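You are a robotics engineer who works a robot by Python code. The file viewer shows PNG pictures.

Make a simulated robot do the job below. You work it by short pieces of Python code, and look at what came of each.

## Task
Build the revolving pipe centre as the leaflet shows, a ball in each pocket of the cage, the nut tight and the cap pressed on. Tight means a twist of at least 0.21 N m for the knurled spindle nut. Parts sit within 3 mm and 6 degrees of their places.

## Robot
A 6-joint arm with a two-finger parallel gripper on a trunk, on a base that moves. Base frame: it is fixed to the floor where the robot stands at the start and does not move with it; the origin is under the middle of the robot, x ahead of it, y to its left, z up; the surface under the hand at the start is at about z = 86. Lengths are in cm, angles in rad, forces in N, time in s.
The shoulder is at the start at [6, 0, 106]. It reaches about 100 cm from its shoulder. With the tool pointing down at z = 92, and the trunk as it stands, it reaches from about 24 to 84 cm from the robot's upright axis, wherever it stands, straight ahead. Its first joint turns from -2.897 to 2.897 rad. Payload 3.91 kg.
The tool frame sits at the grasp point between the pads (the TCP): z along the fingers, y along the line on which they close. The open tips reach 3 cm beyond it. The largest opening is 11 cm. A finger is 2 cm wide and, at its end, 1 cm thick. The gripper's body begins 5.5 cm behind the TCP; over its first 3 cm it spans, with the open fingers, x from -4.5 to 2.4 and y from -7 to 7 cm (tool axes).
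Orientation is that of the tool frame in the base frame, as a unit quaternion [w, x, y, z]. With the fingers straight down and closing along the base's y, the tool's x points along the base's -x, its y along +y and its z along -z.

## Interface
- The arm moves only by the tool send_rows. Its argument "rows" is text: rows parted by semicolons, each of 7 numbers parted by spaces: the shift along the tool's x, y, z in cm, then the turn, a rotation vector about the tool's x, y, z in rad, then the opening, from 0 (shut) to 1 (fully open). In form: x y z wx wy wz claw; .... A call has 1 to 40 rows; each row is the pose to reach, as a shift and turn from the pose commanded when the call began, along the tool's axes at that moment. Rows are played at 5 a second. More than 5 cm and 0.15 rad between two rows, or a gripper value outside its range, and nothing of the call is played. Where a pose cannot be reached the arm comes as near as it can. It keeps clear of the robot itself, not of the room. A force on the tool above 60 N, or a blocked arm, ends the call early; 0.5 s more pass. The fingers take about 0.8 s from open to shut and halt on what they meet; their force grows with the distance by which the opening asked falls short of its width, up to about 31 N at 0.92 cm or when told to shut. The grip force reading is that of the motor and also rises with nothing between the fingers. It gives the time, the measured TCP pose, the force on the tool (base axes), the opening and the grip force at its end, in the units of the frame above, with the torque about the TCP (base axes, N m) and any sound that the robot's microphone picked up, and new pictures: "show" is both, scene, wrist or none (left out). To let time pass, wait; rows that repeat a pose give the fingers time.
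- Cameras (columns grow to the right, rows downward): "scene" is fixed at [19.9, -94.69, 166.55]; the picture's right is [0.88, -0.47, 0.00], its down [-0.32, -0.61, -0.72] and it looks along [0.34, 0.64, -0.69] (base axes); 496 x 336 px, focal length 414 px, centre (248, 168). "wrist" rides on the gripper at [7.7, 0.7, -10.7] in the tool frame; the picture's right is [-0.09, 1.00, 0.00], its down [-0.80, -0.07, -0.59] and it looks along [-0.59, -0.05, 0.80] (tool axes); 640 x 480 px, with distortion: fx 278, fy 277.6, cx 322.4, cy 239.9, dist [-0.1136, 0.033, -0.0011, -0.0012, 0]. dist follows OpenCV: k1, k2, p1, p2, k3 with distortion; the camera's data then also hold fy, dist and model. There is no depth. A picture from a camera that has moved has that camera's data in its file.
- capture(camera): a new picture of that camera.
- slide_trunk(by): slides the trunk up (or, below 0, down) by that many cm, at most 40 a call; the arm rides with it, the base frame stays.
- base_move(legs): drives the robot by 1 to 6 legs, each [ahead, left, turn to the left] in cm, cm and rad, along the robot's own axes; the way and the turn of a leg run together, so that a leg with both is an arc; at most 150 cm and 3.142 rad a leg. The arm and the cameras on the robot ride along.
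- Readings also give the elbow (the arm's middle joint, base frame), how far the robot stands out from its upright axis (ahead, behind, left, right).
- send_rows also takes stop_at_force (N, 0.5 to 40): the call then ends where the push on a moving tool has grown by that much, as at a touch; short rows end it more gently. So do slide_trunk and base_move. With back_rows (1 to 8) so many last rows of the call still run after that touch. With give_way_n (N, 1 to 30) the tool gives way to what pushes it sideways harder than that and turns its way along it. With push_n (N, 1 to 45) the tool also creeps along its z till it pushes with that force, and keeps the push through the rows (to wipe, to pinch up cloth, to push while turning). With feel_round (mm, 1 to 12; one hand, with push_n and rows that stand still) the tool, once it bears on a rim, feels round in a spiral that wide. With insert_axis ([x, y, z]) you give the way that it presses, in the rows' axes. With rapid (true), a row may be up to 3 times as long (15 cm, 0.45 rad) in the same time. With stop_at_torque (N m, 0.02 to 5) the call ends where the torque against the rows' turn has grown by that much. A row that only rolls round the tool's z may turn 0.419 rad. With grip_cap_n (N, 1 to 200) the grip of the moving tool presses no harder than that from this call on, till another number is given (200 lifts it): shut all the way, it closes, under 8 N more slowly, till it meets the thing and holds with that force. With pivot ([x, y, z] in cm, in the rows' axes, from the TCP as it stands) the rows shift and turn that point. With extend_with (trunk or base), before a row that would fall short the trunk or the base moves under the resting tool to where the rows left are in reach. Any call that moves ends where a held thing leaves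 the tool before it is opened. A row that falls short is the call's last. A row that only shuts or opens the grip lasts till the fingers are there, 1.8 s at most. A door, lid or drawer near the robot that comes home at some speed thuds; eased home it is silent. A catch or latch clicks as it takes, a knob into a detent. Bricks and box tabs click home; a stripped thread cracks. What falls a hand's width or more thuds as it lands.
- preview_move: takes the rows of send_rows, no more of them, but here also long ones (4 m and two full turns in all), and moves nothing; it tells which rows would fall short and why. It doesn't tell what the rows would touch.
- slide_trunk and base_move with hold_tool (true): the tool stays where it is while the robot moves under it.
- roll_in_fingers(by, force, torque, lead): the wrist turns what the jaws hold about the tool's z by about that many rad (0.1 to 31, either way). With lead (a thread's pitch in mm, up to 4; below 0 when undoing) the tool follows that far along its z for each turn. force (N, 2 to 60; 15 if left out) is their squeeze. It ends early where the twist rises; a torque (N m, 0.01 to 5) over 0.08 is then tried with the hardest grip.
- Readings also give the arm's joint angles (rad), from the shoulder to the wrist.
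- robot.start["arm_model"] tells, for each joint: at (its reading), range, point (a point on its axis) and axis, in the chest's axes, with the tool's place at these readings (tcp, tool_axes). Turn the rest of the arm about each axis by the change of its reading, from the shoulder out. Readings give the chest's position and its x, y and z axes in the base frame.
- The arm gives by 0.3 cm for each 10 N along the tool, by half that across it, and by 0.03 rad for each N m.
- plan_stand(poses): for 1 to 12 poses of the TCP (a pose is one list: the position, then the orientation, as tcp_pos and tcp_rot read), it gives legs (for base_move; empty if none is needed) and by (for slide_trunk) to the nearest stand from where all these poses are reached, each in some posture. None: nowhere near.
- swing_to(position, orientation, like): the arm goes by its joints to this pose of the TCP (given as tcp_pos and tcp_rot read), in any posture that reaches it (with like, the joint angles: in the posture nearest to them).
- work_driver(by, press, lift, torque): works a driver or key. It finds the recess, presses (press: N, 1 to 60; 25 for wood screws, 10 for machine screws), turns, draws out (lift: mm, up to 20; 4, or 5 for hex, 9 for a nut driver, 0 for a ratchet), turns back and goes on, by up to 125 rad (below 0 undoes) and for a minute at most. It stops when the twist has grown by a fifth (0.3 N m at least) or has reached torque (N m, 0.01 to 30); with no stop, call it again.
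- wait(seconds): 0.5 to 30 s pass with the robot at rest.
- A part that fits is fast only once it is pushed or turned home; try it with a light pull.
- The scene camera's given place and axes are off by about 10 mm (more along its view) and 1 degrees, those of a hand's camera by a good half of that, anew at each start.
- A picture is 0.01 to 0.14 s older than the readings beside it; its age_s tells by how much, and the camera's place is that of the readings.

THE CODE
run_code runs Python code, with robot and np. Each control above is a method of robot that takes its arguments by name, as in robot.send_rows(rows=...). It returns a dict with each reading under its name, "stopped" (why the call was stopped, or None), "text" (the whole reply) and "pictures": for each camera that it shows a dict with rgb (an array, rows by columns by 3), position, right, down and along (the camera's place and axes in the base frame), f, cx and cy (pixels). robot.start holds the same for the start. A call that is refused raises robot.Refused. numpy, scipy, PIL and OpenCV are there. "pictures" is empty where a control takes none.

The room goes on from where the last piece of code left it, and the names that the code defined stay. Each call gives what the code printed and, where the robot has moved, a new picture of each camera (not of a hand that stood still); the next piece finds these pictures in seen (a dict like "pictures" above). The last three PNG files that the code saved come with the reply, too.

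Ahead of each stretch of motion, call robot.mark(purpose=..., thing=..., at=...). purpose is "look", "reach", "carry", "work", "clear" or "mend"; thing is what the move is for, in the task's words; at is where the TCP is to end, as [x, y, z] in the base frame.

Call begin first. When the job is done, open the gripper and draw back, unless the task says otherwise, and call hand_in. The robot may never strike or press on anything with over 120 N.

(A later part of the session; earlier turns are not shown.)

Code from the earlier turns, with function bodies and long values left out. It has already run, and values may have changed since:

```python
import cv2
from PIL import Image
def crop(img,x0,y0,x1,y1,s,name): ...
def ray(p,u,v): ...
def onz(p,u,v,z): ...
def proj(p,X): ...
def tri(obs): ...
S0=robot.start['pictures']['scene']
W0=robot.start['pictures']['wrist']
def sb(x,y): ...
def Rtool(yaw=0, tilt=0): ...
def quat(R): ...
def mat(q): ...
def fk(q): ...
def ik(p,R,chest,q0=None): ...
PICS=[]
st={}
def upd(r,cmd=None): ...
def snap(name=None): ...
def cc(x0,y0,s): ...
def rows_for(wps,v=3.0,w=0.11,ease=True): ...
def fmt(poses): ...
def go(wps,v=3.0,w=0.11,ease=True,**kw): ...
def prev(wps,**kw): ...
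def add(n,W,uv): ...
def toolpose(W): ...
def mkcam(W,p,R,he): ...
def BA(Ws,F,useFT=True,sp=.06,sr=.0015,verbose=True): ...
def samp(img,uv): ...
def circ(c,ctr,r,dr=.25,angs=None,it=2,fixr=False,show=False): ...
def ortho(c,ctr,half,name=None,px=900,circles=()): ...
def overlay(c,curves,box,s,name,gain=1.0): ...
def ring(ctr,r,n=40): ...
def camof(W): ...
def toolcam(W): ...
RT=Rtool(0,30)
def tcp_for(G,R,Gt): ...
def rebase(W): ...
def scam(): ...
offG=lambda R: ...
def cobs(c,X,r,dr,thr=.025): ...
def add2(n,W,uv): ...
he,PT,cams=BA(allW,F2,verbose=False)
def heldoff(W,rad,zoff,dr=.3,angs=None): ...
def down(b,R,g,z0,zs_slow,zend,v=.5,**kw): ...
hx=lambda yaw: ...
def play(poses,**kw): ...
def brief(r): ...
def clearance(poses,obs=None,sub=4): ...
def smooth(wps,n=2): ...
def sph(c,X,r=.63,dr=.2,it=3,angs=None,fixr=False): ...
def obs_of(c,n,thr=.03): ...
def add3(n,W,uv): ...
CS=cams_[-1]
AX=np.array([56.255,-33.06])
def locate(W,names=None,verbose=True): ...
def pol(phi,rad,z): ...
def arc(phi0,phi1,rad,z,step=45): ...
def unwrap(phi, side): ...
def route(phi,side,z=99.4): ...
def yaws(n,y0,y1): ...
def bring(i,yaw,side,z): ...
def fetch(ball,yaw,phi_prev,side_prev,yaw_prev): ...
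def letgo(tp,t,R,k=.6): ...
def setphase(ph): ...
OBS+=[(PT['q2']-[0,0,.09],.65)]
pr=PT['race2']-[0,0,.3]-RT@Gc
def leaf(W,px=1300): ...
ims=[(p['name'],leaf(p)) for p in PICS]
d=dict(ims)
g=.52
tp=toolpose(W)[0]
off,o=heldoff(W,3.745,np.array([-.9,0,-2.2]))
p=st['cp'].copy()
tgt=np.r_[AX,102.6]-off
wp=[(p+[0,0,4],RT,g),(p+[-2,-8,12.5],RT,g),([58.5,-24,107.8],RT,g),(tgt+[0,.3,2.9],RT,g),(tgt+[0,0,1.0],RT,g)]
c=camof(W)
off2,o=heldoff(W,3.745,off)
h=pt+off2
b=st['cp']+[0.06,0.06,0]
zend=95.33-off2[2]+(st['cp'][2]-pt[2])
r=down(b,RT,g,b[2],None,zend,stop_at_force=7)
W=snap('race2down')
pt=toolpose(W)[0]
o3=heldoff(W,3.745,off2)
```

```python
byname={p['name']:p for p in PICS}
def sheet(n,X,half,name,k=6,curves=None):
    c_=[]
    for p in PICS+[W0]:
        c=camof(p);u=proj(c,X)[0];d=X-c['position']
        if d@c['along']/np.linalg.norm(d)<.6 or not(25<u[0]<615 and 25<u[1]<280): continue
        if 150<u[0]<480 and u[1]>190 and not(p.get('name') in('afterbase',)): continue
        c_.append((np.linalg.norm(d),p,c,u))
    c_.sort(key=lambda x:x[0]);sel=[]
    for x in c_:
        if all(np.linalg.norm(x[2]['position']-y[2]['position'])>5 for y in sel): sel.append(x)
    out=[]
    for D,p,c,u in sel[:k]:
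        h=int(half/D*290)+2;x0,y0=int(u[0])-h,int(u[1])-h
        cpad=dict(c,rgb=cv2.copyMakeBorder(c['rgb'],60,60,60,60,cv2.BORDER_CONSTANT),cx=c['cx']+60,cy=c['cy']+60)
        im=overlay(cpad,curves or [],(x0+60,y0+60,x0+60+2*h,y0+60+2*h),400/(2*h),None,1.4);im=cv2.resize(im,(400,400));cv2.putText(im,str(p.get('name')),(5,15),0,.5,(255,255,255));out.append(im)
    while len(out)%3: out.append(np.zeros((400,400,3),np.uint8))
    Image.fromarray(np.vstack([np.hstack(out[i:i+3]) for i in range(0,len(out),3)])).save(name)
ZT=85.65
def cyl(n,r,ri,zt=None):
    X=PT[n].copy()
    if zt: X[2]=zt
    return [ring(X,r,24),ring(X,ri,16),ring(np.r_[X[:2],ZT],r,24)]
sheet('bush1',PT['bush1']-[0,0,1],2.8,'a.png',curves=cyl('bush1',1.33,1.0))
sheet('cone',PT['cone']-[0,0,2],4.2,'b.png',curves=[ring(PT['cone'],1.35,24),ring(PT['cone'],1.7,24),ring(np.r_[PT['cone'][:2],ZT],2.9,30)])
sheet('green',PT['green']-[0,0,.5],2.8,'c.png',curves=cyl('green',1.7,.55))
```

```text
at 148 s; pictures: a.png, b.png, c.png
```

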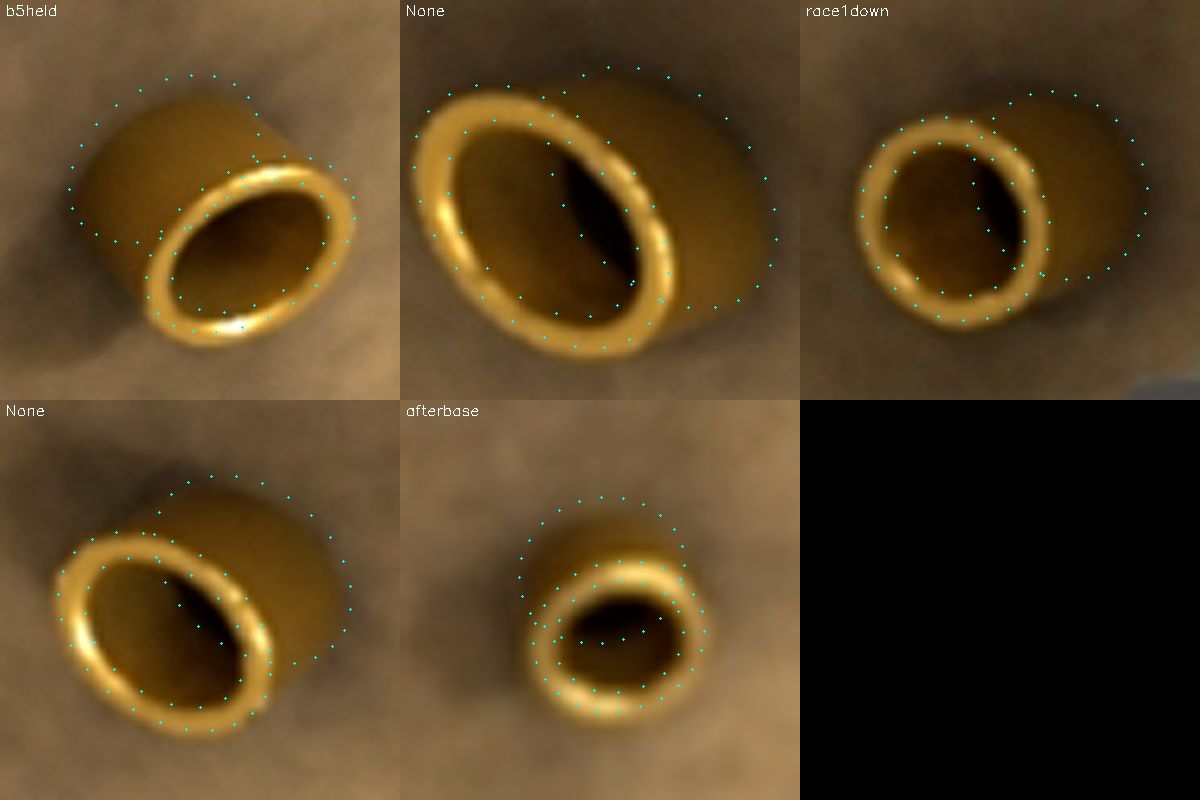

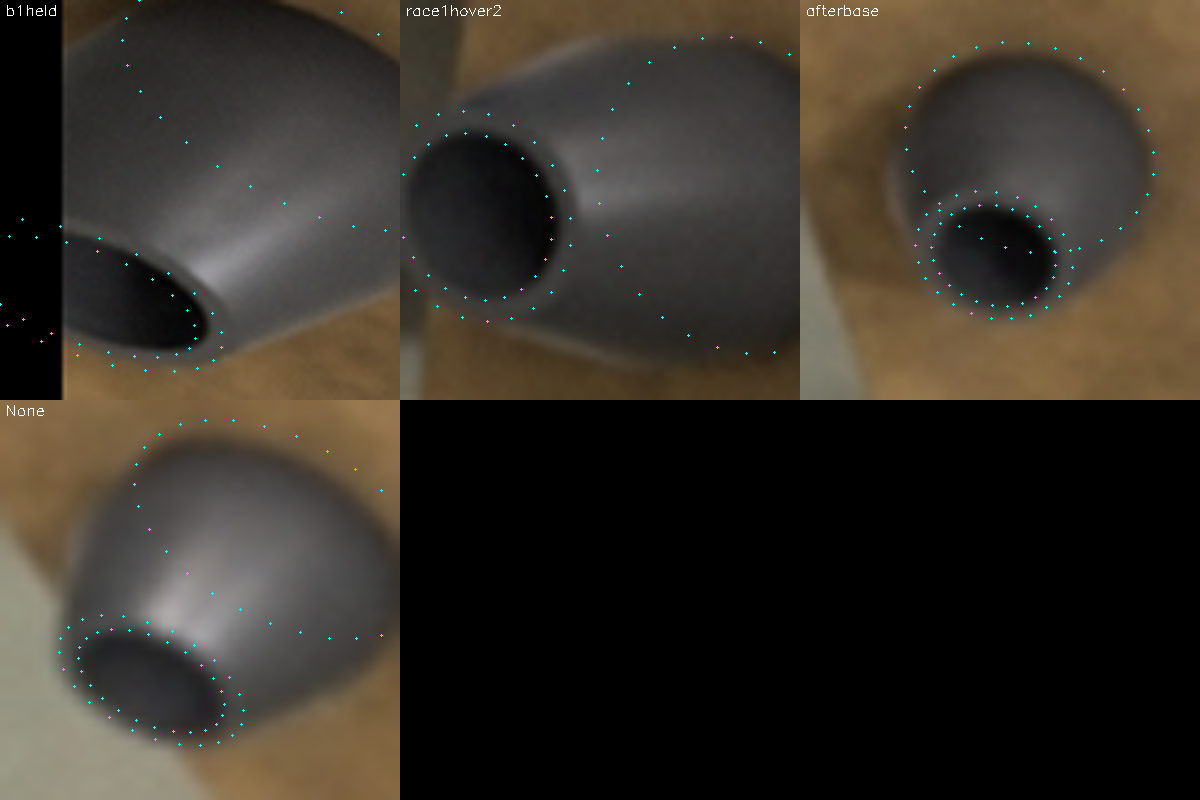

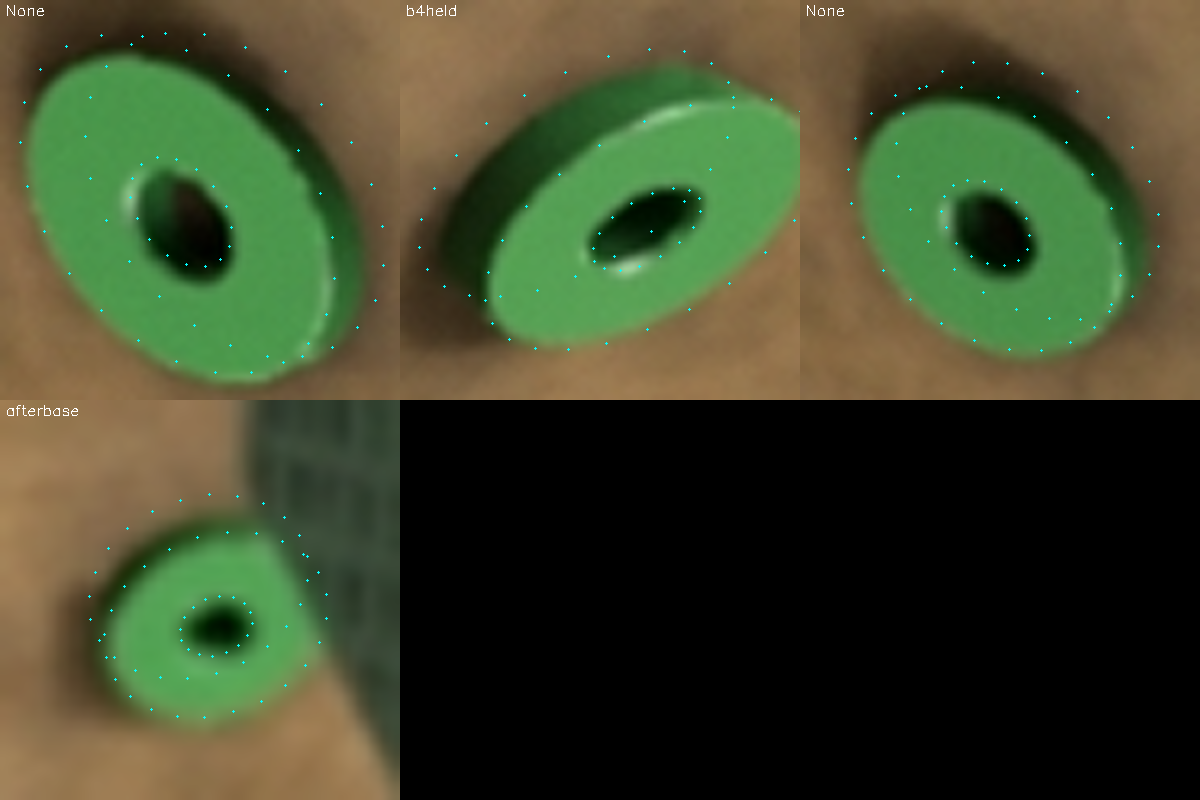

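```python
ZT=85.9;PT['bush1']=np.array([64.66,-46.80,87.86]);PT['bush2']=np.array([66.68,-55.35,87.86])
Gb=np.array([-.45,0,2.45])
p0=st['cp'].copy()
robot.mark(purpose='clear',thing='upper race',at=(p0+[4.8,0,3]).tolist())
r=play([(p0,RT,.77)])
pb=np.r_[PT['bush1'][:2],87.0]-RT@Gb
wp=[(p0+[1.5,0,1.8],RT,.78),(p0+[6,-.3,3],RT,.78),([64.8,-41,98.5],RT,.65),(pb+[0,.3,5.5],RT,.42),(pb+[0,0,2.4],RT,.38)]
OBS+=[(q,0.) for q in ring(np.r_[AX,95.4],3.75,30)]
rows=rows_for(smooth(wp),2.6,.13);cl=clearance(rows[1:]);print(len(rows),cl)
robot.mark(purpose='reach',thing='bush',at=pb.tolist())
r=play(rows)
W=snap('bush1hover');c=camof(W);pt=toolpose(W)[0];print(pt,st['cp'])
o=circ(c,PT['bush1'],1.33,.15);print(o,circ(c,PT['bush1'],1.03,.15))
ortho(c,PT['bush1'],2,'a.png',px=700,circles=[(*o[0][:2],o[1])]);
```

```text
{'stopped': None, 'clock': 150.1, 'tcp_pos': [57.25, -33.03, 97.86], 'wrist_force': [-0.3, -0.6, -0.2], 'ft_torque': [0.0, 0.02, 0.01], 'grip_width': 8.42, 'grip_force': 0.1}
  >> mean force: [0.01, 0.18, -0.05]
11 (0.52, 'tip-1', 0)
{'stopped': None, 'clock': 153.4, 'tcp_pos': [65.58, -46.94, 91.65], 'wrist_force': [-0.6, -0.2, -0.3], 'ft_torque': [0.01, 0.01, 0.02], 'grip_width': 4.16, 'grip_force': 0.0}
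[ 65.616 -46.92   91.669] [ 65.495 -46.8    91.747]
(array([ 64.624, -46.917,  87.86 ]), 1.347, 0.014, 68) (array([ 64.631, -46.914,  87.86 ]), 0.999, 0.004, 72)
at 153 s; pictures: scene, wrist, a.png
```

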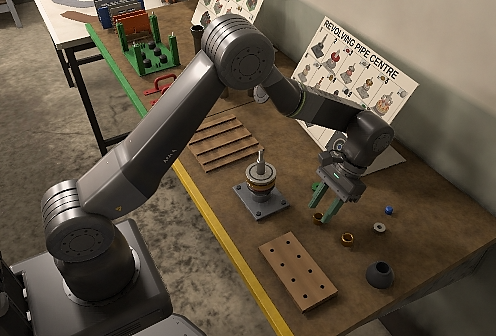

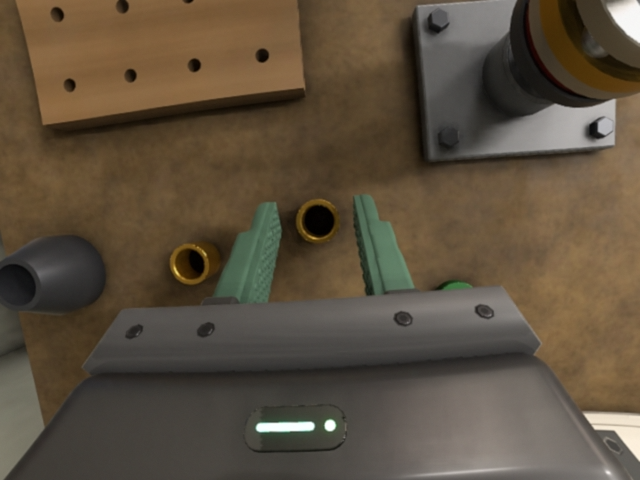

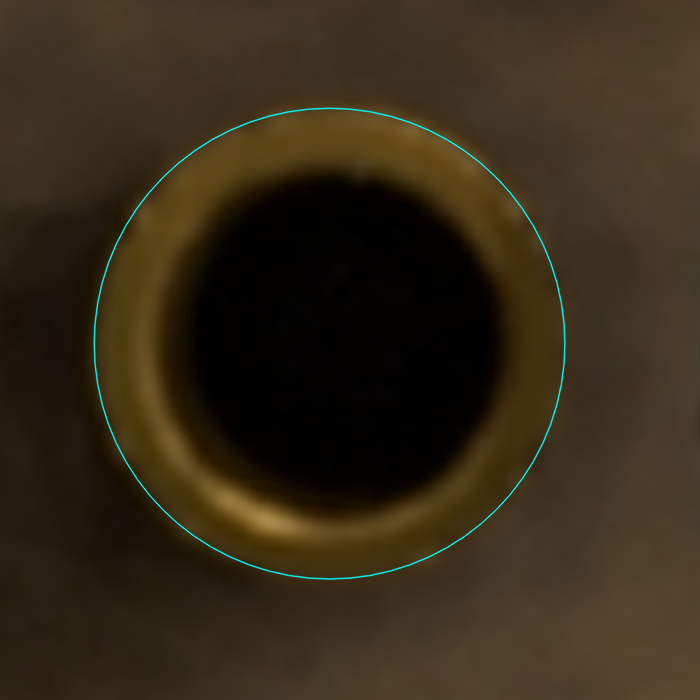

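```python
def take(pb,R,g0,g,dz=2.4):
    return play([(pb+[0,0,dz*.7],R,g0),(pb+[0,0,dz*.3],R,g0-.01),(pb+[0,0,.15],R,g0-.02),(pb,R,g0-.03),(pb,R,g)])
pb=st['cp']+[-.14,0,-2.35];g=.13
r=take(pb,RT,.38,g);assert 2.4<r['grip_width']<2.8
W=snap('bush1held');tp=toolpose(W)[0];c=camof(W)
o=circ(c,np.r_[tp[:2]+[-.85,0],87.86],1.34,.15);oi=circ(c,o[0],1.0,.12);off=o[0]-tp;print(tp,off,o,oi)
def tospindle(off,R,g,ztop,lift=4):
    p=st['cp'].copy();tgt=np.r_[AX,ztop]-off;d=(p-tgt)*[1,1,0];d/=np.linalg.norm(d)
    wp=[(p+[0,0,lift+2],st['cR'],g),(tgt+d*8+[0,0,2.8],R,g),(tgt+d*.3+[0,0,3.2],R,g),(tgt+[0,0,1.0],R,g)]
    return play(rows_for(smooth(wp),2.8,.12)+[(tgt+[0,0,.3],R,g),(tgt,R,g)])
robot.mark(purpose='carry',thing='bush',at=(np.r_[AX,97.4]-off).tolist())
r=tospindle(off,RT,g,104.0)
W=snap('bush1hover2');c=camof(W);pt=toolpose(W)[0];print(pt,st['cp'])
o=circ(c,pt+off,1.34,.15);h=o[0];print('held',o,circ(c,h,1.0,.12),h-pt)
print('stud',circ(c,np.r_[AX,102.5],.43,.15))
ortho(c,np.r_[AX,102.5],1.9,'a.png',circles=[(*AX,.48),(h[0],h[1],1.0)]);
```

```text
{'stopped': None, 'clock': 155.1, 'tcp_pos': [65.29, -46.9, 89.34], 'wrist_force': [0.3, 0.5, 0.6], 'ft_torque': [0.0, 0.01, 0.02], 'grip_width': 2.58, 'grip_force': 31.4}
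[ 65.268 -46.911  89.325] [-0.903  0.101 -1.465] (array([ 64.365, -46.81 ,  87.86 ]), 1.291, 0.046, 66) (array([ 64.392, -46.717,  87.86 ]), 1.047, 0.033, 70)
{'stopped': None, 'clock': 158.3, 'tcp_pos': [57.13, -33.24, 105.36], 'wrist_force': [0.4, -0.8, -1.0], 'ft_torque': [0.01, -0.02, 0.0], 'grip_width': 2.58, 'grip_force': 31.2}
[ 57.172 -33.276 105.385] [ 57.158 -33.161 105.465]
held (array([ 56.448, -33.16 , 103.921]), 1.277, 0.03, 71) (array([ 56.525, -33.28 , 103.921]), 1.018, 0.008, 72) [-0.724  0.116 -1.465]
stud (array([ 56.275, -33.106, 102.5  ]), 0.484, 0.008, 72)
at 158 s; pictures: scene, wrist, a.png
```

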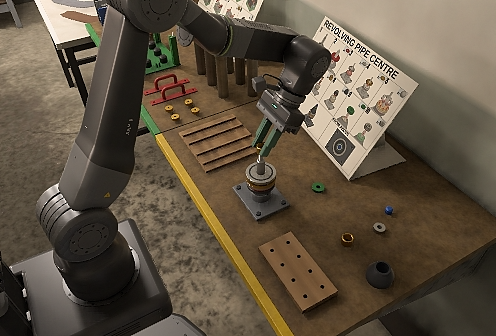

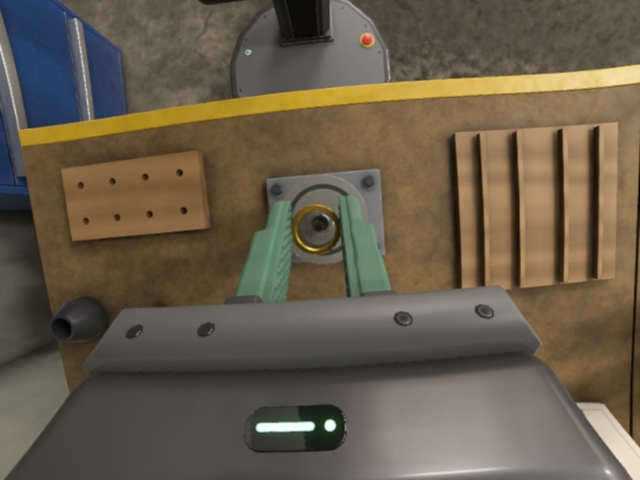

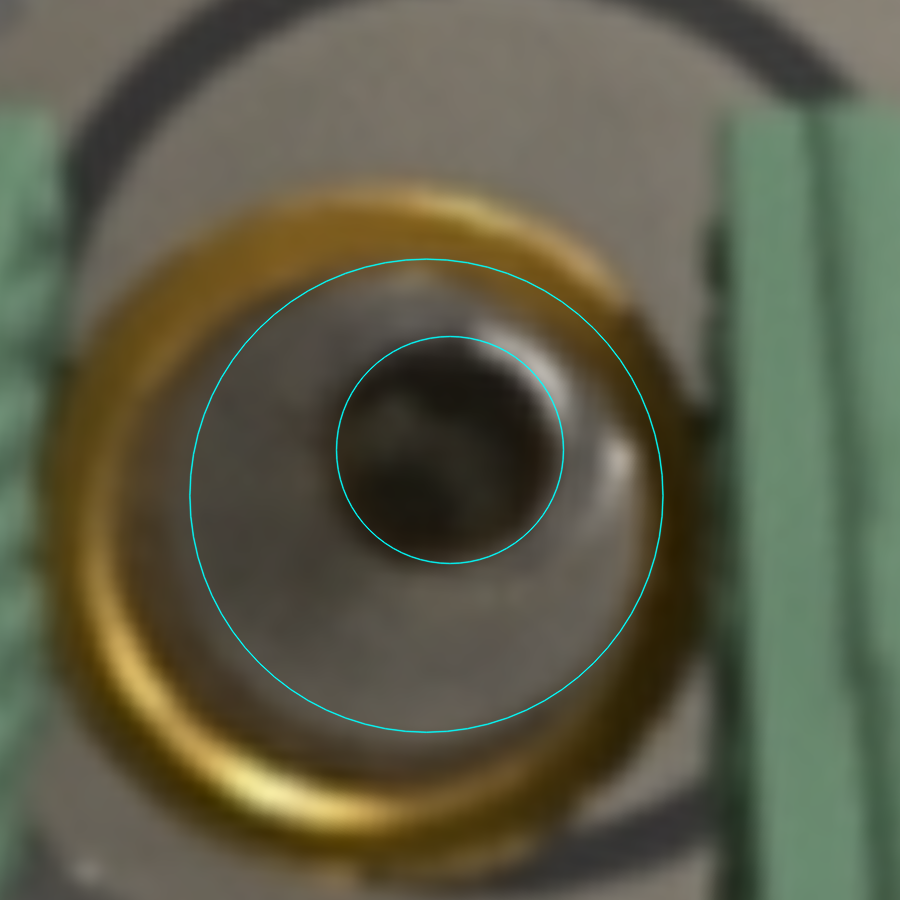

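```python
off=np.array([-.647,0,-1.465])
b=st['cp']+[-0.28,0.19,0];zend=97.4-off[2]+(st['cp'][2]-pt[2]);print(zend)
r=down(b,RT,g,b[2],None,zend,v=.45,stop_at_force=8)
W=snap('bush1down');pt=toolpose(W)[0];print(pt,pt+off)
crop(robot.capture(camera='scene')['pictures']['scene']['rgb'],230,130,300,205,10,'c.png');crop(W['rgb'],260,170,380,280,8,'a.png')
```

```text
98.94442428007996
{'stopped': "stopped in row 20: the force on the tool changed by as much as was asked; the commanded pose now lies on the row's line, as far along as the tool got", 'clock': 162.9, 'tcp_pos': [56.86, -33.06, 99.01], 'wrist_force': [1.0, 0.2, -1.0], 'ft_torque': [-0.02, -0.05, -0.02], 'grip_width': 2.58, 'grip_force': 30.6}
[ 56.87  -33.104  98.947] [ 56.223 -33.104  97.482]
at 163 s; pictures: scene, wrist, c.png, a.png
```

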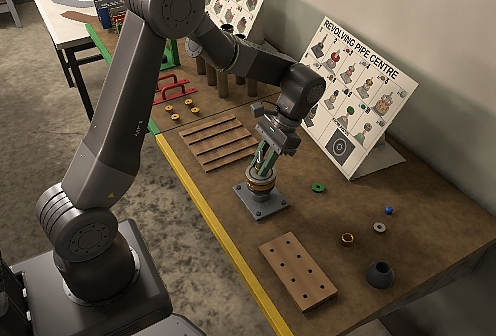

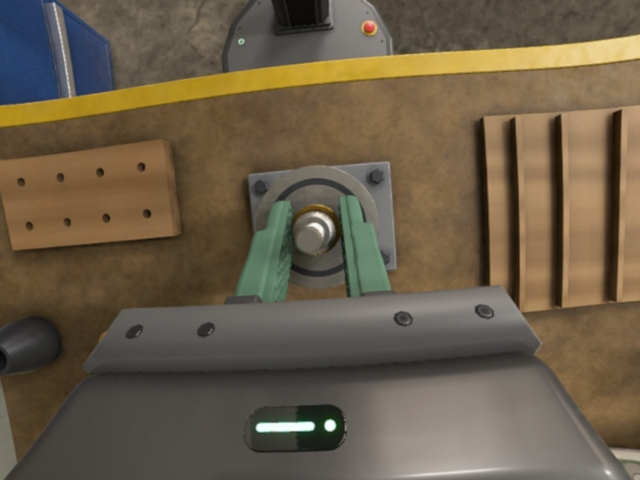

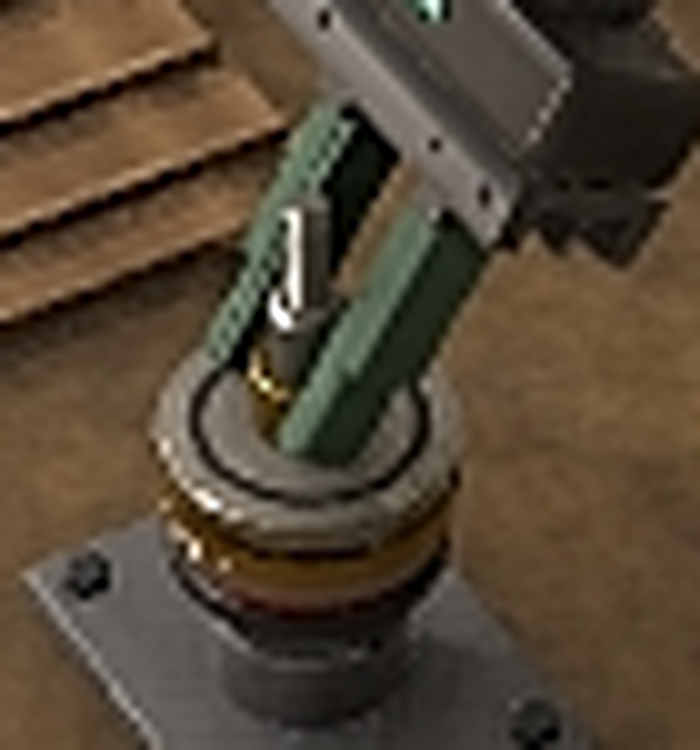

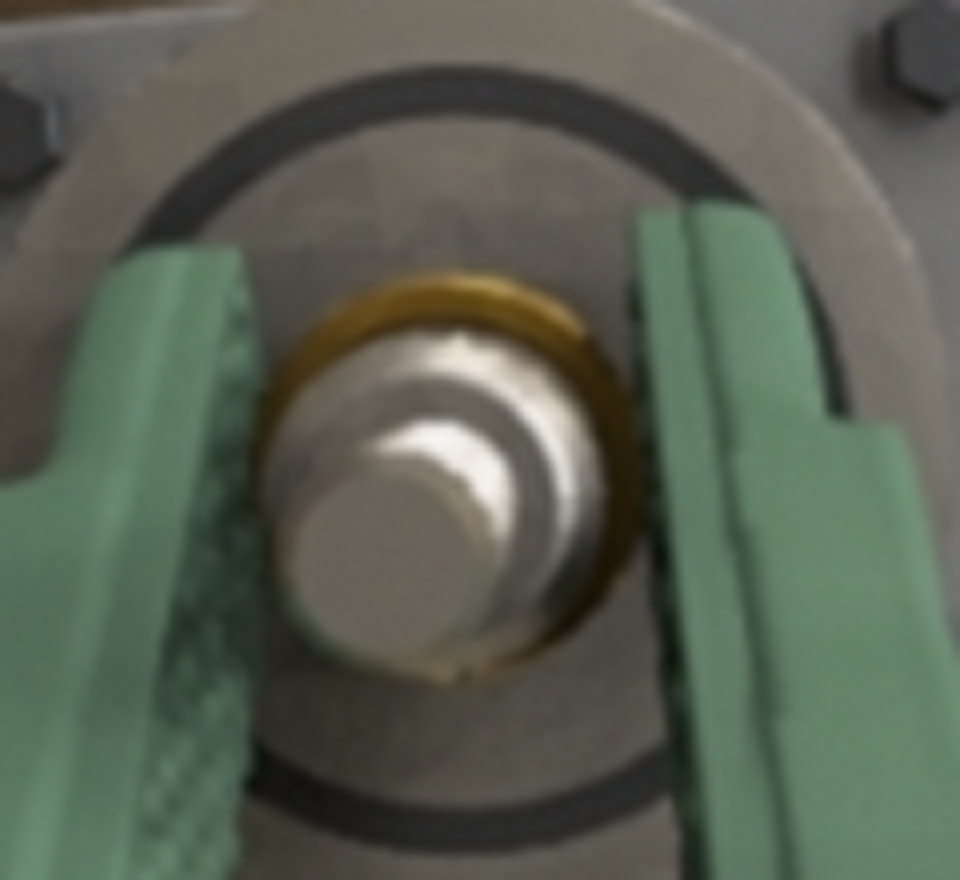

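```python
p0=st['cp'].copy();st['cp']=p0*.5+pt*.5;p0=st['cp'].copy()
robot.mark(purpose='clear',thing='bush',at=(p0+[4.8,0,2.5]).tolist())
r=play([(p0,RT,.34)])
pb=np.r_[PT['bush2'][:2]+[0,-.08],87.0]-RT@Gb
wp=[(p0+[1.5,0,1.5],RT,.35),(p0+[6,-.3,2.6],RT,.36),([66,-46,99],RT,.38),(pb+[0,.3,5.5],RT,.38),(pb+[0,0,2.4],RT,.38)]
OBS+=[(np.r_[AX,z],1.33) for z in np.arange(95.5,97.3,.3)]
rows=rows_for(smooth(wp),2.7,.13);cl=clearance(rows[1:]);print(len(rows),cl)
robot.mark(purpose='reach',thing='bush',at=pb.tolist())
r=play(rows)
W=snap('bush2hover');c=camof(W);pt=toolpose(W)[0];print(pt,st['cp'])
o=circ(c,PT['bush2'],1.0,.25,it=3);print(o,circ(c,o[0],1.34,.15),o[0]-pt)
ortho(c,PT['bush2'],2,'a.png',px=700,circles=[(*o[0][:2],o[1])]);
```

```text
{'stopped': None, 'clock': 163.8, 'tcp_pos': [56.82, -33.0, 98.91], 'wrist_force': [-0.4, -0.8, 0.5], 'ft_torque': [0.03, 0.02, -0.01], 'grip_width': 3.75, 'grip_force': 0.1}
  >> mean force: [0.33, -0.16, 0.13]
13 (0.55, 'tip1', 0)
{'stopped': None, 'clock': 167.5, 'tcp_pos': [67.48, -55.43, 91.62], 'wrist_force': [0.0, 0.4, 0.1], 'ft_torque': [-0.01, 0.0, -0.02], 'grip_width': 4.16, 'grip_force': 0.0}
[ 67.412 -55.431  91.594] [ 67.515 -55.43   91.747]
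(array([ 66.594, -55.453,  87.86 ]), 1.01, 0.001, 70) (array([ 66.637, -55.491,  87.86 ]), 1.317, 0.015, 71) [-0.817 -0.022 -3.734]
at 168 s; pictures: scene, wrist, a.png
```

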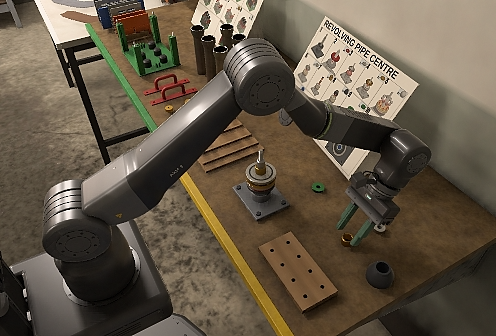

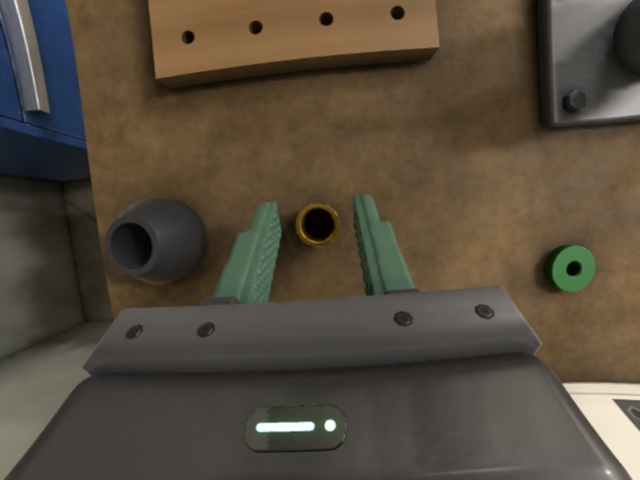

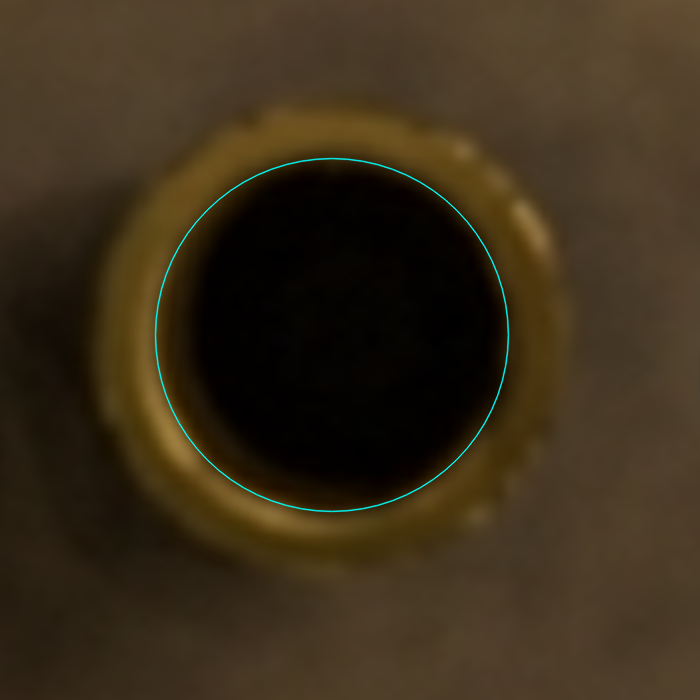

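```python
pb=st['cp']+[.06,-.03,-2.28];g=.13
r=take(pb,RT,.38,g);assert 2.4<r['grip_width']<2.8
W=snap('bush2held');tp=toolpose(W)[0];c=camof(W)
oi=circ(c,np.r_[66.62,tp[1],87.86],1.0,.25,it=3);off=(oi[0]-tp)*[1,0,1];print(tp,off,oi)
robot.mark(purpose='carry',thing='bush',at=(np.r_[AX,99.4]-off).tolist())
r=tospindle(off,RT,g,104.0)
W=snap('bush2hover2');c=camof(W);pt=toolpose(W)[0];print(pt,st['cp'])
o=circ(c,pt+off,1.02,.2,it=3);h=o[0];print('held',o,circ(c,h,1.33,.12),h-pt)
print('stud',circ(c,np.r_[AX,102.5],.46,.2,it=3))
ortho(c,np.r_[AX,102.5],1.9,'a.png',circles=[(*AX,.48),(h[0],h[1],1.0)]);
```

```text
{'stopped': None, 'clock': 169.0, 'tcp_pos': [67.58, -55.32, 89.35], 'wrist_force': [-0.2, 0.0, 0.0], 'ft_torque': [-0.01, 0.02, 0.02], 'grip_width': 2.53, 'grip_force': 31.1}
[ 67.54  -55.302  89.351] [-0.85  -0.    -1.491] (array([ 66.69 , -55.321,  87.86 ]), 1.007, 0.01, 72)
{'stopped': None, 'clock': 173.2, 'tcp_pos': [57.05, -32.95, 105.4], 'wrist_force': [-0.9, -0.3, -0.4], 'ft_torque': [0.01, 0.0, 0.0], 'grip_width': 2.51, 'grip_force': 30.7}
[ 57.021 -33.008 105.381] [ 57.105 -33.06  105.491]
held (array([ 56.3  , -33.039, 103.89 ]), 1.023, 0.033, 66) (array([ 56.23 , -33.034, 103.89 ]), 1.292, 0.024, 70) [-0.721 -0.03  -1.491]
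stud (array([ 56.278, -33.009, 102.5  ]), 0.489, 0.01, 72)
at 173 s; pictures: scene, wrist, a.png
```

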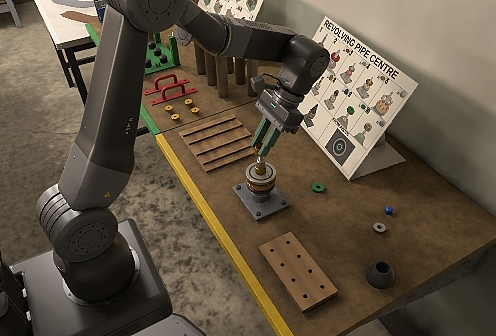

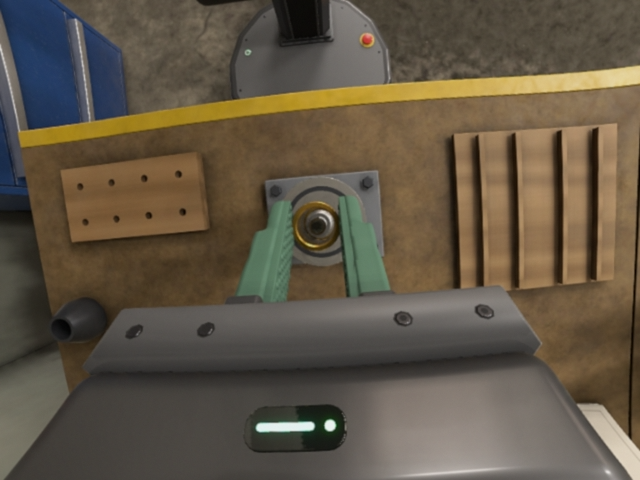

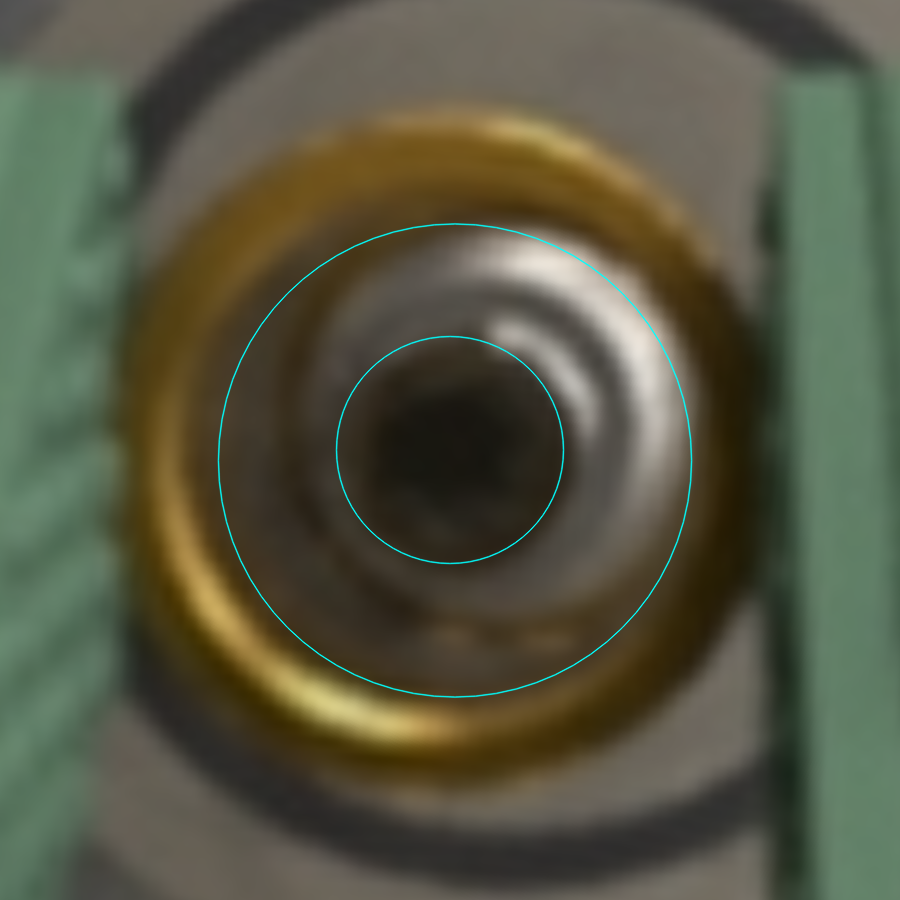

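```python
b=st['cp']+[0.0,0.0,0];zend=99.42-off[2]+(st['cp'][2]-pt[2]);print(zend)
r=down(b,RT,g,b[2],None,zend,v=.45,stop_at_force=8)
W=snap('bush2down');pt=toolpose(W)[0];print(pt,pt+off)
crop(W['rgb'],260,170,380,280,7,'a.png')
Wb=byname['bush1hover'] if 'bush1hover' in byname else None
byname={p['name']:p for p in PICS}
ims=[]
for n,box in(('bush2hover',(90,185,220,295)),('bush1hover',(0,220,130,330))):
    c=camof(byname[n]);X=PT['cone']
    ims.append(overlay(c,[ring(X,1.37,24),ring(X,1.72,24),ring(np.r_[X[:2],ZT],2.8,40),ring(np.r_[X[:2],ZT+1.2],2.8,40)],box,6,None,1.8))
Image.fromarray(np.hstack(ims)).save('b.png')
overlay(dict(CS,rgb=S0['rgb']),[ring(X,1.72,24),ring(np.r_[X[:2],ZT],2.8,40),ring(np.r_[X[:2],ZT+1.2],2.8,40)],(355,250,405,300),14,'c.png',1.8);
```

```text
101.02050386992961
{'stopped': "stopped in row 7: the force on the tool changed by as much as was asked; the commanded pose now lies on the row's line, as far along as the tool got", 'clock': 175.2, 'tcp_pos': [56.98, -33.05, 102.96], 'wrist_force': [0.7, 0.7, 0.1], 'ft_torque': [0.03, 0.01, 0.02], 'grip_width': 2.51, 'grip_force': 30.9}
[ 56.98  -33.113 102.957] [ 56.13  -33.113 101.466]
at 175 s; pictures: scene, wrist, a.png, b.png, c.png
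```

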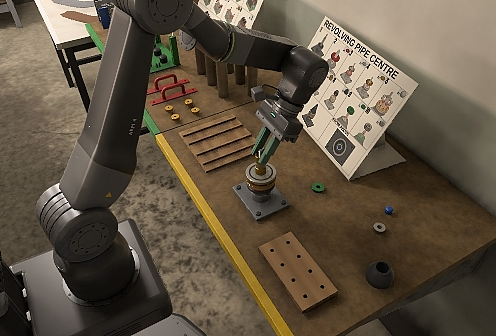

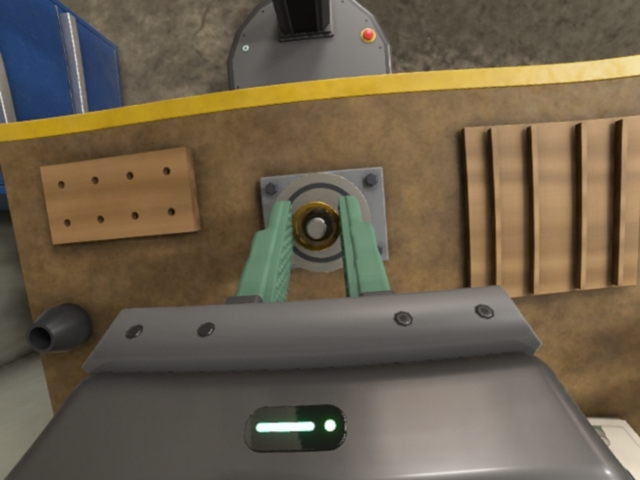

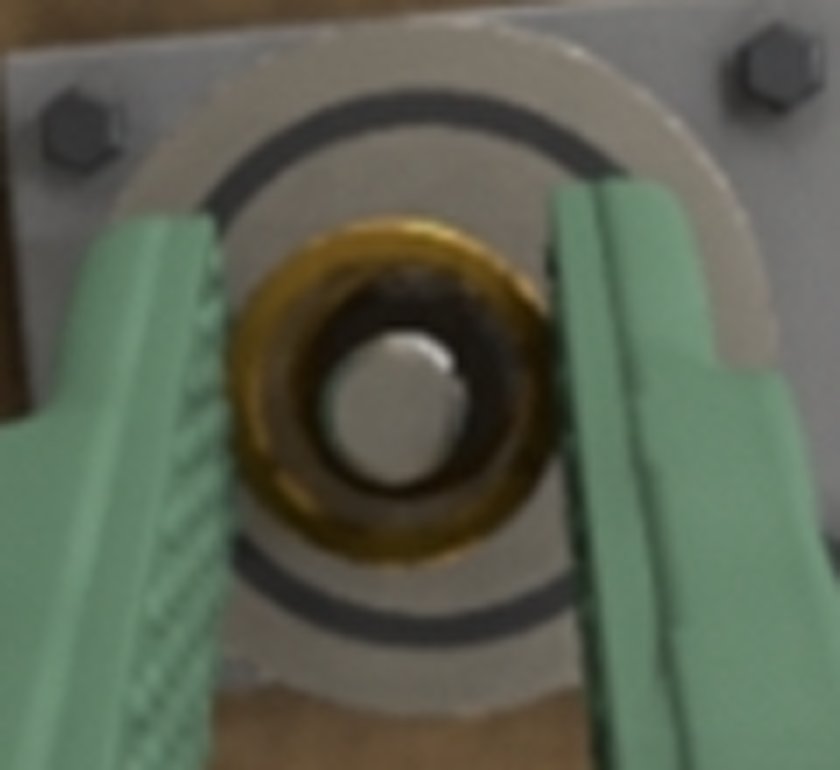

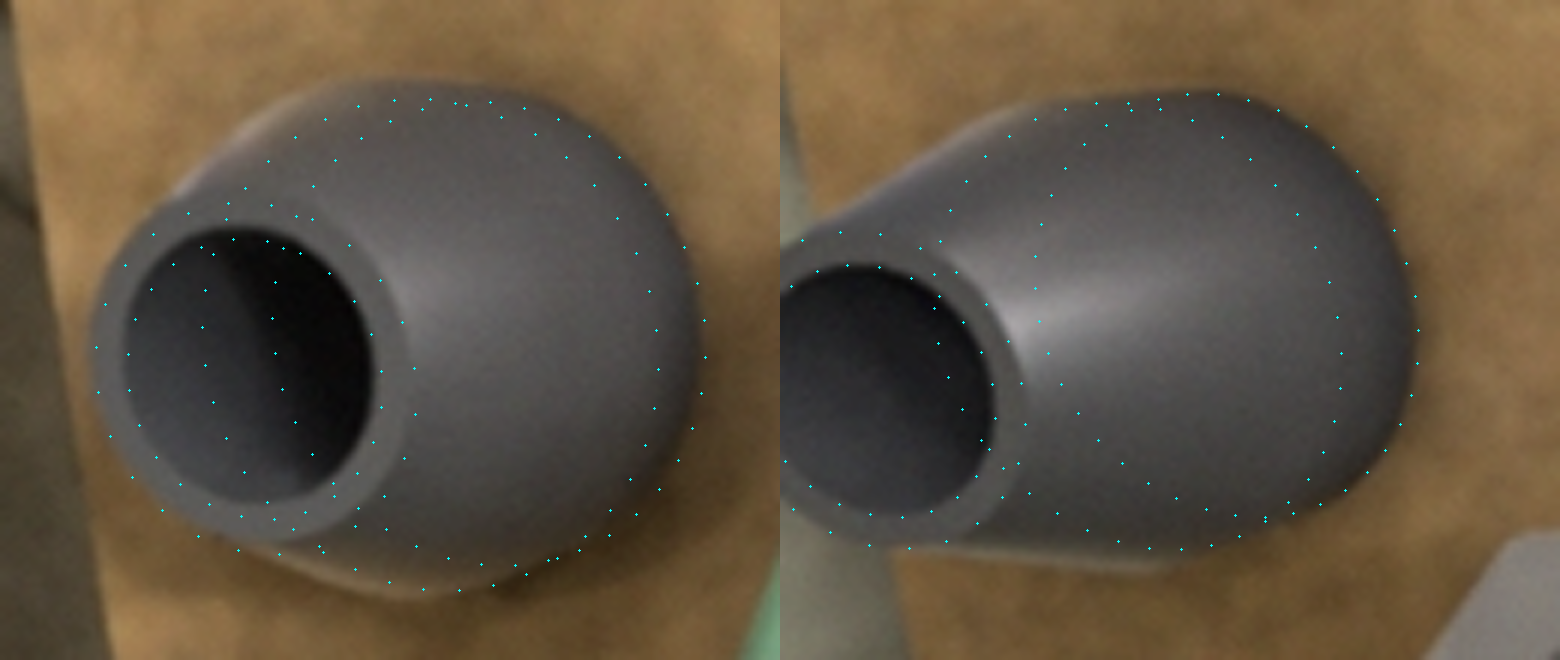

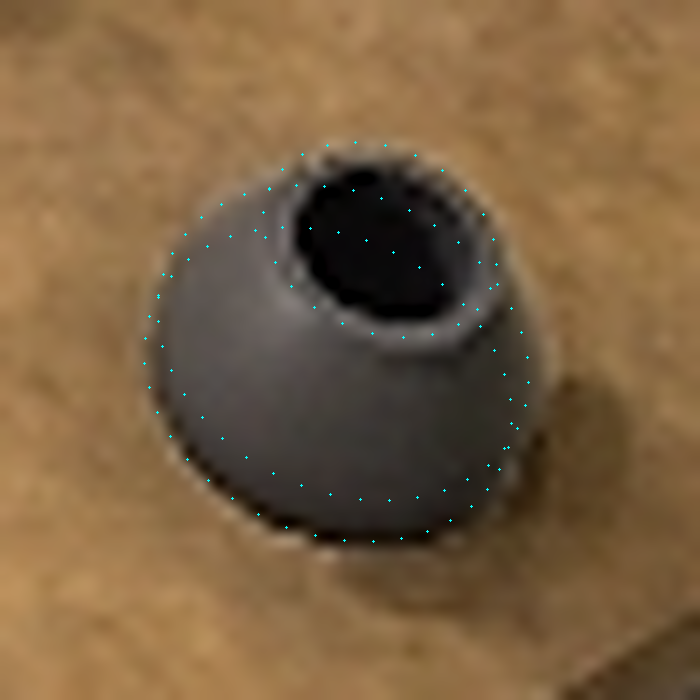

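```python
for n in('bush2held','bush2hover2','bush2down','bush1hover2','bush1down'):
    W=byname[n];c=camof(W);pt=toolpose(W)[0];of=off if '2' in n[:5] else np.array([-.647,0,-1.465])
    o=circ(c,pt+of,1.32,.14,angs=np.r_[-50:55:4,130:235:4],it=3,fixr=True);print(n,pt,'bush',o,o[0]-pt)
    if 'held' not in n:
        print('   ring',circ(c,np.r_[AX,95.4],2.95,.12,angs=np.r_[-25:25:3,140:220:3],it=3),'stud',circ(c,np.r_[AX,102.45],.47,.15,it=3))
W=byname['bush2down'];c=camof(W);pt=toolpose(W)[0]
ims=[ortho(c,np.r_[AX,z],1.9,None,px=600,circles=[(*AX,r_) for r_ in rr]) for z,rr in((102.45,[.48]),(101.45,[1.0,1.32]),(99.45,[.8,1.0]))]
Image.fromarray(np.clip(np.hstack(ims)*1.7,0,255).astype(np.uint8)).save('a.png')
```

```text
bush2held [ 67.54  -55.302  89.351] bush (array([ 66.723, -55.323,  87.86 ]), 1.32, 0.024, 54) [-0.817 -0.021 -1.491]
bush2hover2 [ 57.021 -33.008 105.381] bush (array([ 56.261, -33.08 , 103.89 ]), 1.32, 0.017, 53) [-0.76  -0.071 -1.491]
   ring (array([ 56.306, -33.07 ,  95.4  ]), 2.984, 0.006, 44) stud (array([ 56.279, -33.011, 102.45 ]), 0.49, 0.009, 71)
bush2down [ 56.98  -33.113 102.957] bush (array([ 56.148, -33.116, 101.466]), 1.32, 0.028, 54) [-0.832 -0.002 -1.491]
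   ring (array([ 56.263, -33.128,  95.4  ]), 2.996, 0.005, 44) stud (array([ 56.204, -33.038, 102.45 ]), 0.511, 0.017, 72)
bush1hover2 [ 57.172 -33.276 105.385] bush (array([ 56.562, -33.335, 103.92 ]), 1.32, 0.019, 54) [-0.61  -0.059 -1.465]
   ring (array([ 56.284, -33.156,  95.4  ]), 2.984, 0.006, 44) stud (array([ 56.277, -33.108, 102.45 ]), 0.486, 0.008, 72)
bush1down [ 56.87  -33.104  98.947] bush (array([ 56.255, -33.172,  97.482]), 1.32, 0.021, 54) [-0.615 -0.068 -1.465]
   ring (array([ 56.277, -33.183,  95.4  ]), 3.001, 0.006, 44) stud (array([ 56.272, -33.052, 102.45 ]), 0.467, 0.023, 71)
at 175 s; pictures: a.png
```

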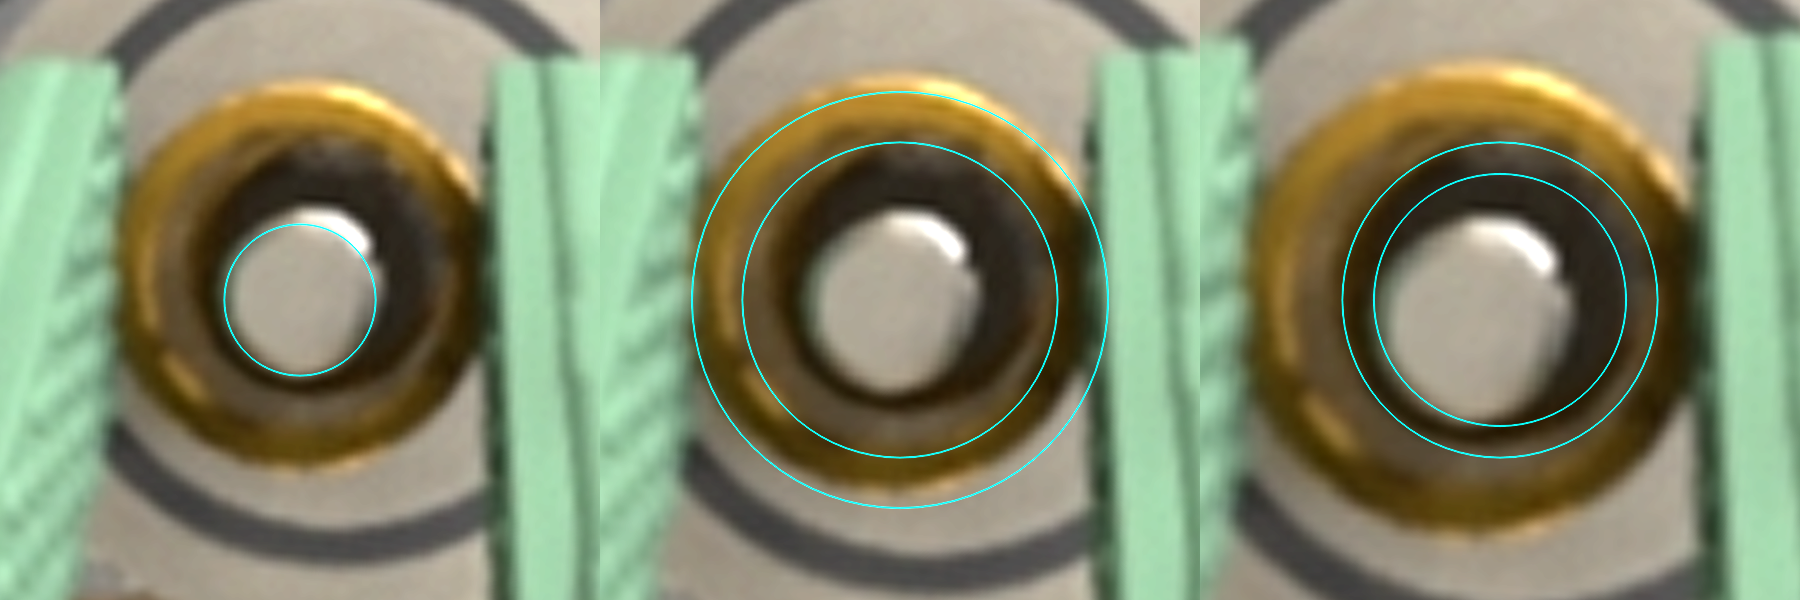

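```python
b=pt+[0.10,0.05,0];st['cp']=pt.copy();zend=99.42-off[2]
zs=[b[2]+.06,b[2]-.1,b[2]-.3,b[2]-.6,b[2]-1.0,b[2]-1.4,zend+.3,zend+.15,zend,zend-.12,zend-.24,zend-.36]
r=play([(np.r_[b[:2],z],RT,g) for z in zs],stop_at_force=8)
W=snap('bush2down2');pt=toolpose(W)[0];print(pt,pt+off)
crop(W['rgb'],260,170,380,280,7,'a.png')
```

```text
{'stopped': "stopped in row 10: the force on the tool changed by as much as was asked; the commanded pose now lies on the row's line, as far along as the tool got", 'clock': 177.8, 'tcp_pos': [57.12, -32.97, 101.09], 'wrist_force': [-2.7, 0.3, 0.2], 'ft_torque': [0.02, 0.05, 0.01], 'grip_width': 2.51, 'grip_force': 30.7}
[ 57.085 -33.006 101.095] [ 56.235 -33.006  99.604]
at 178 s; pictures: scene, wrist, a.png
```

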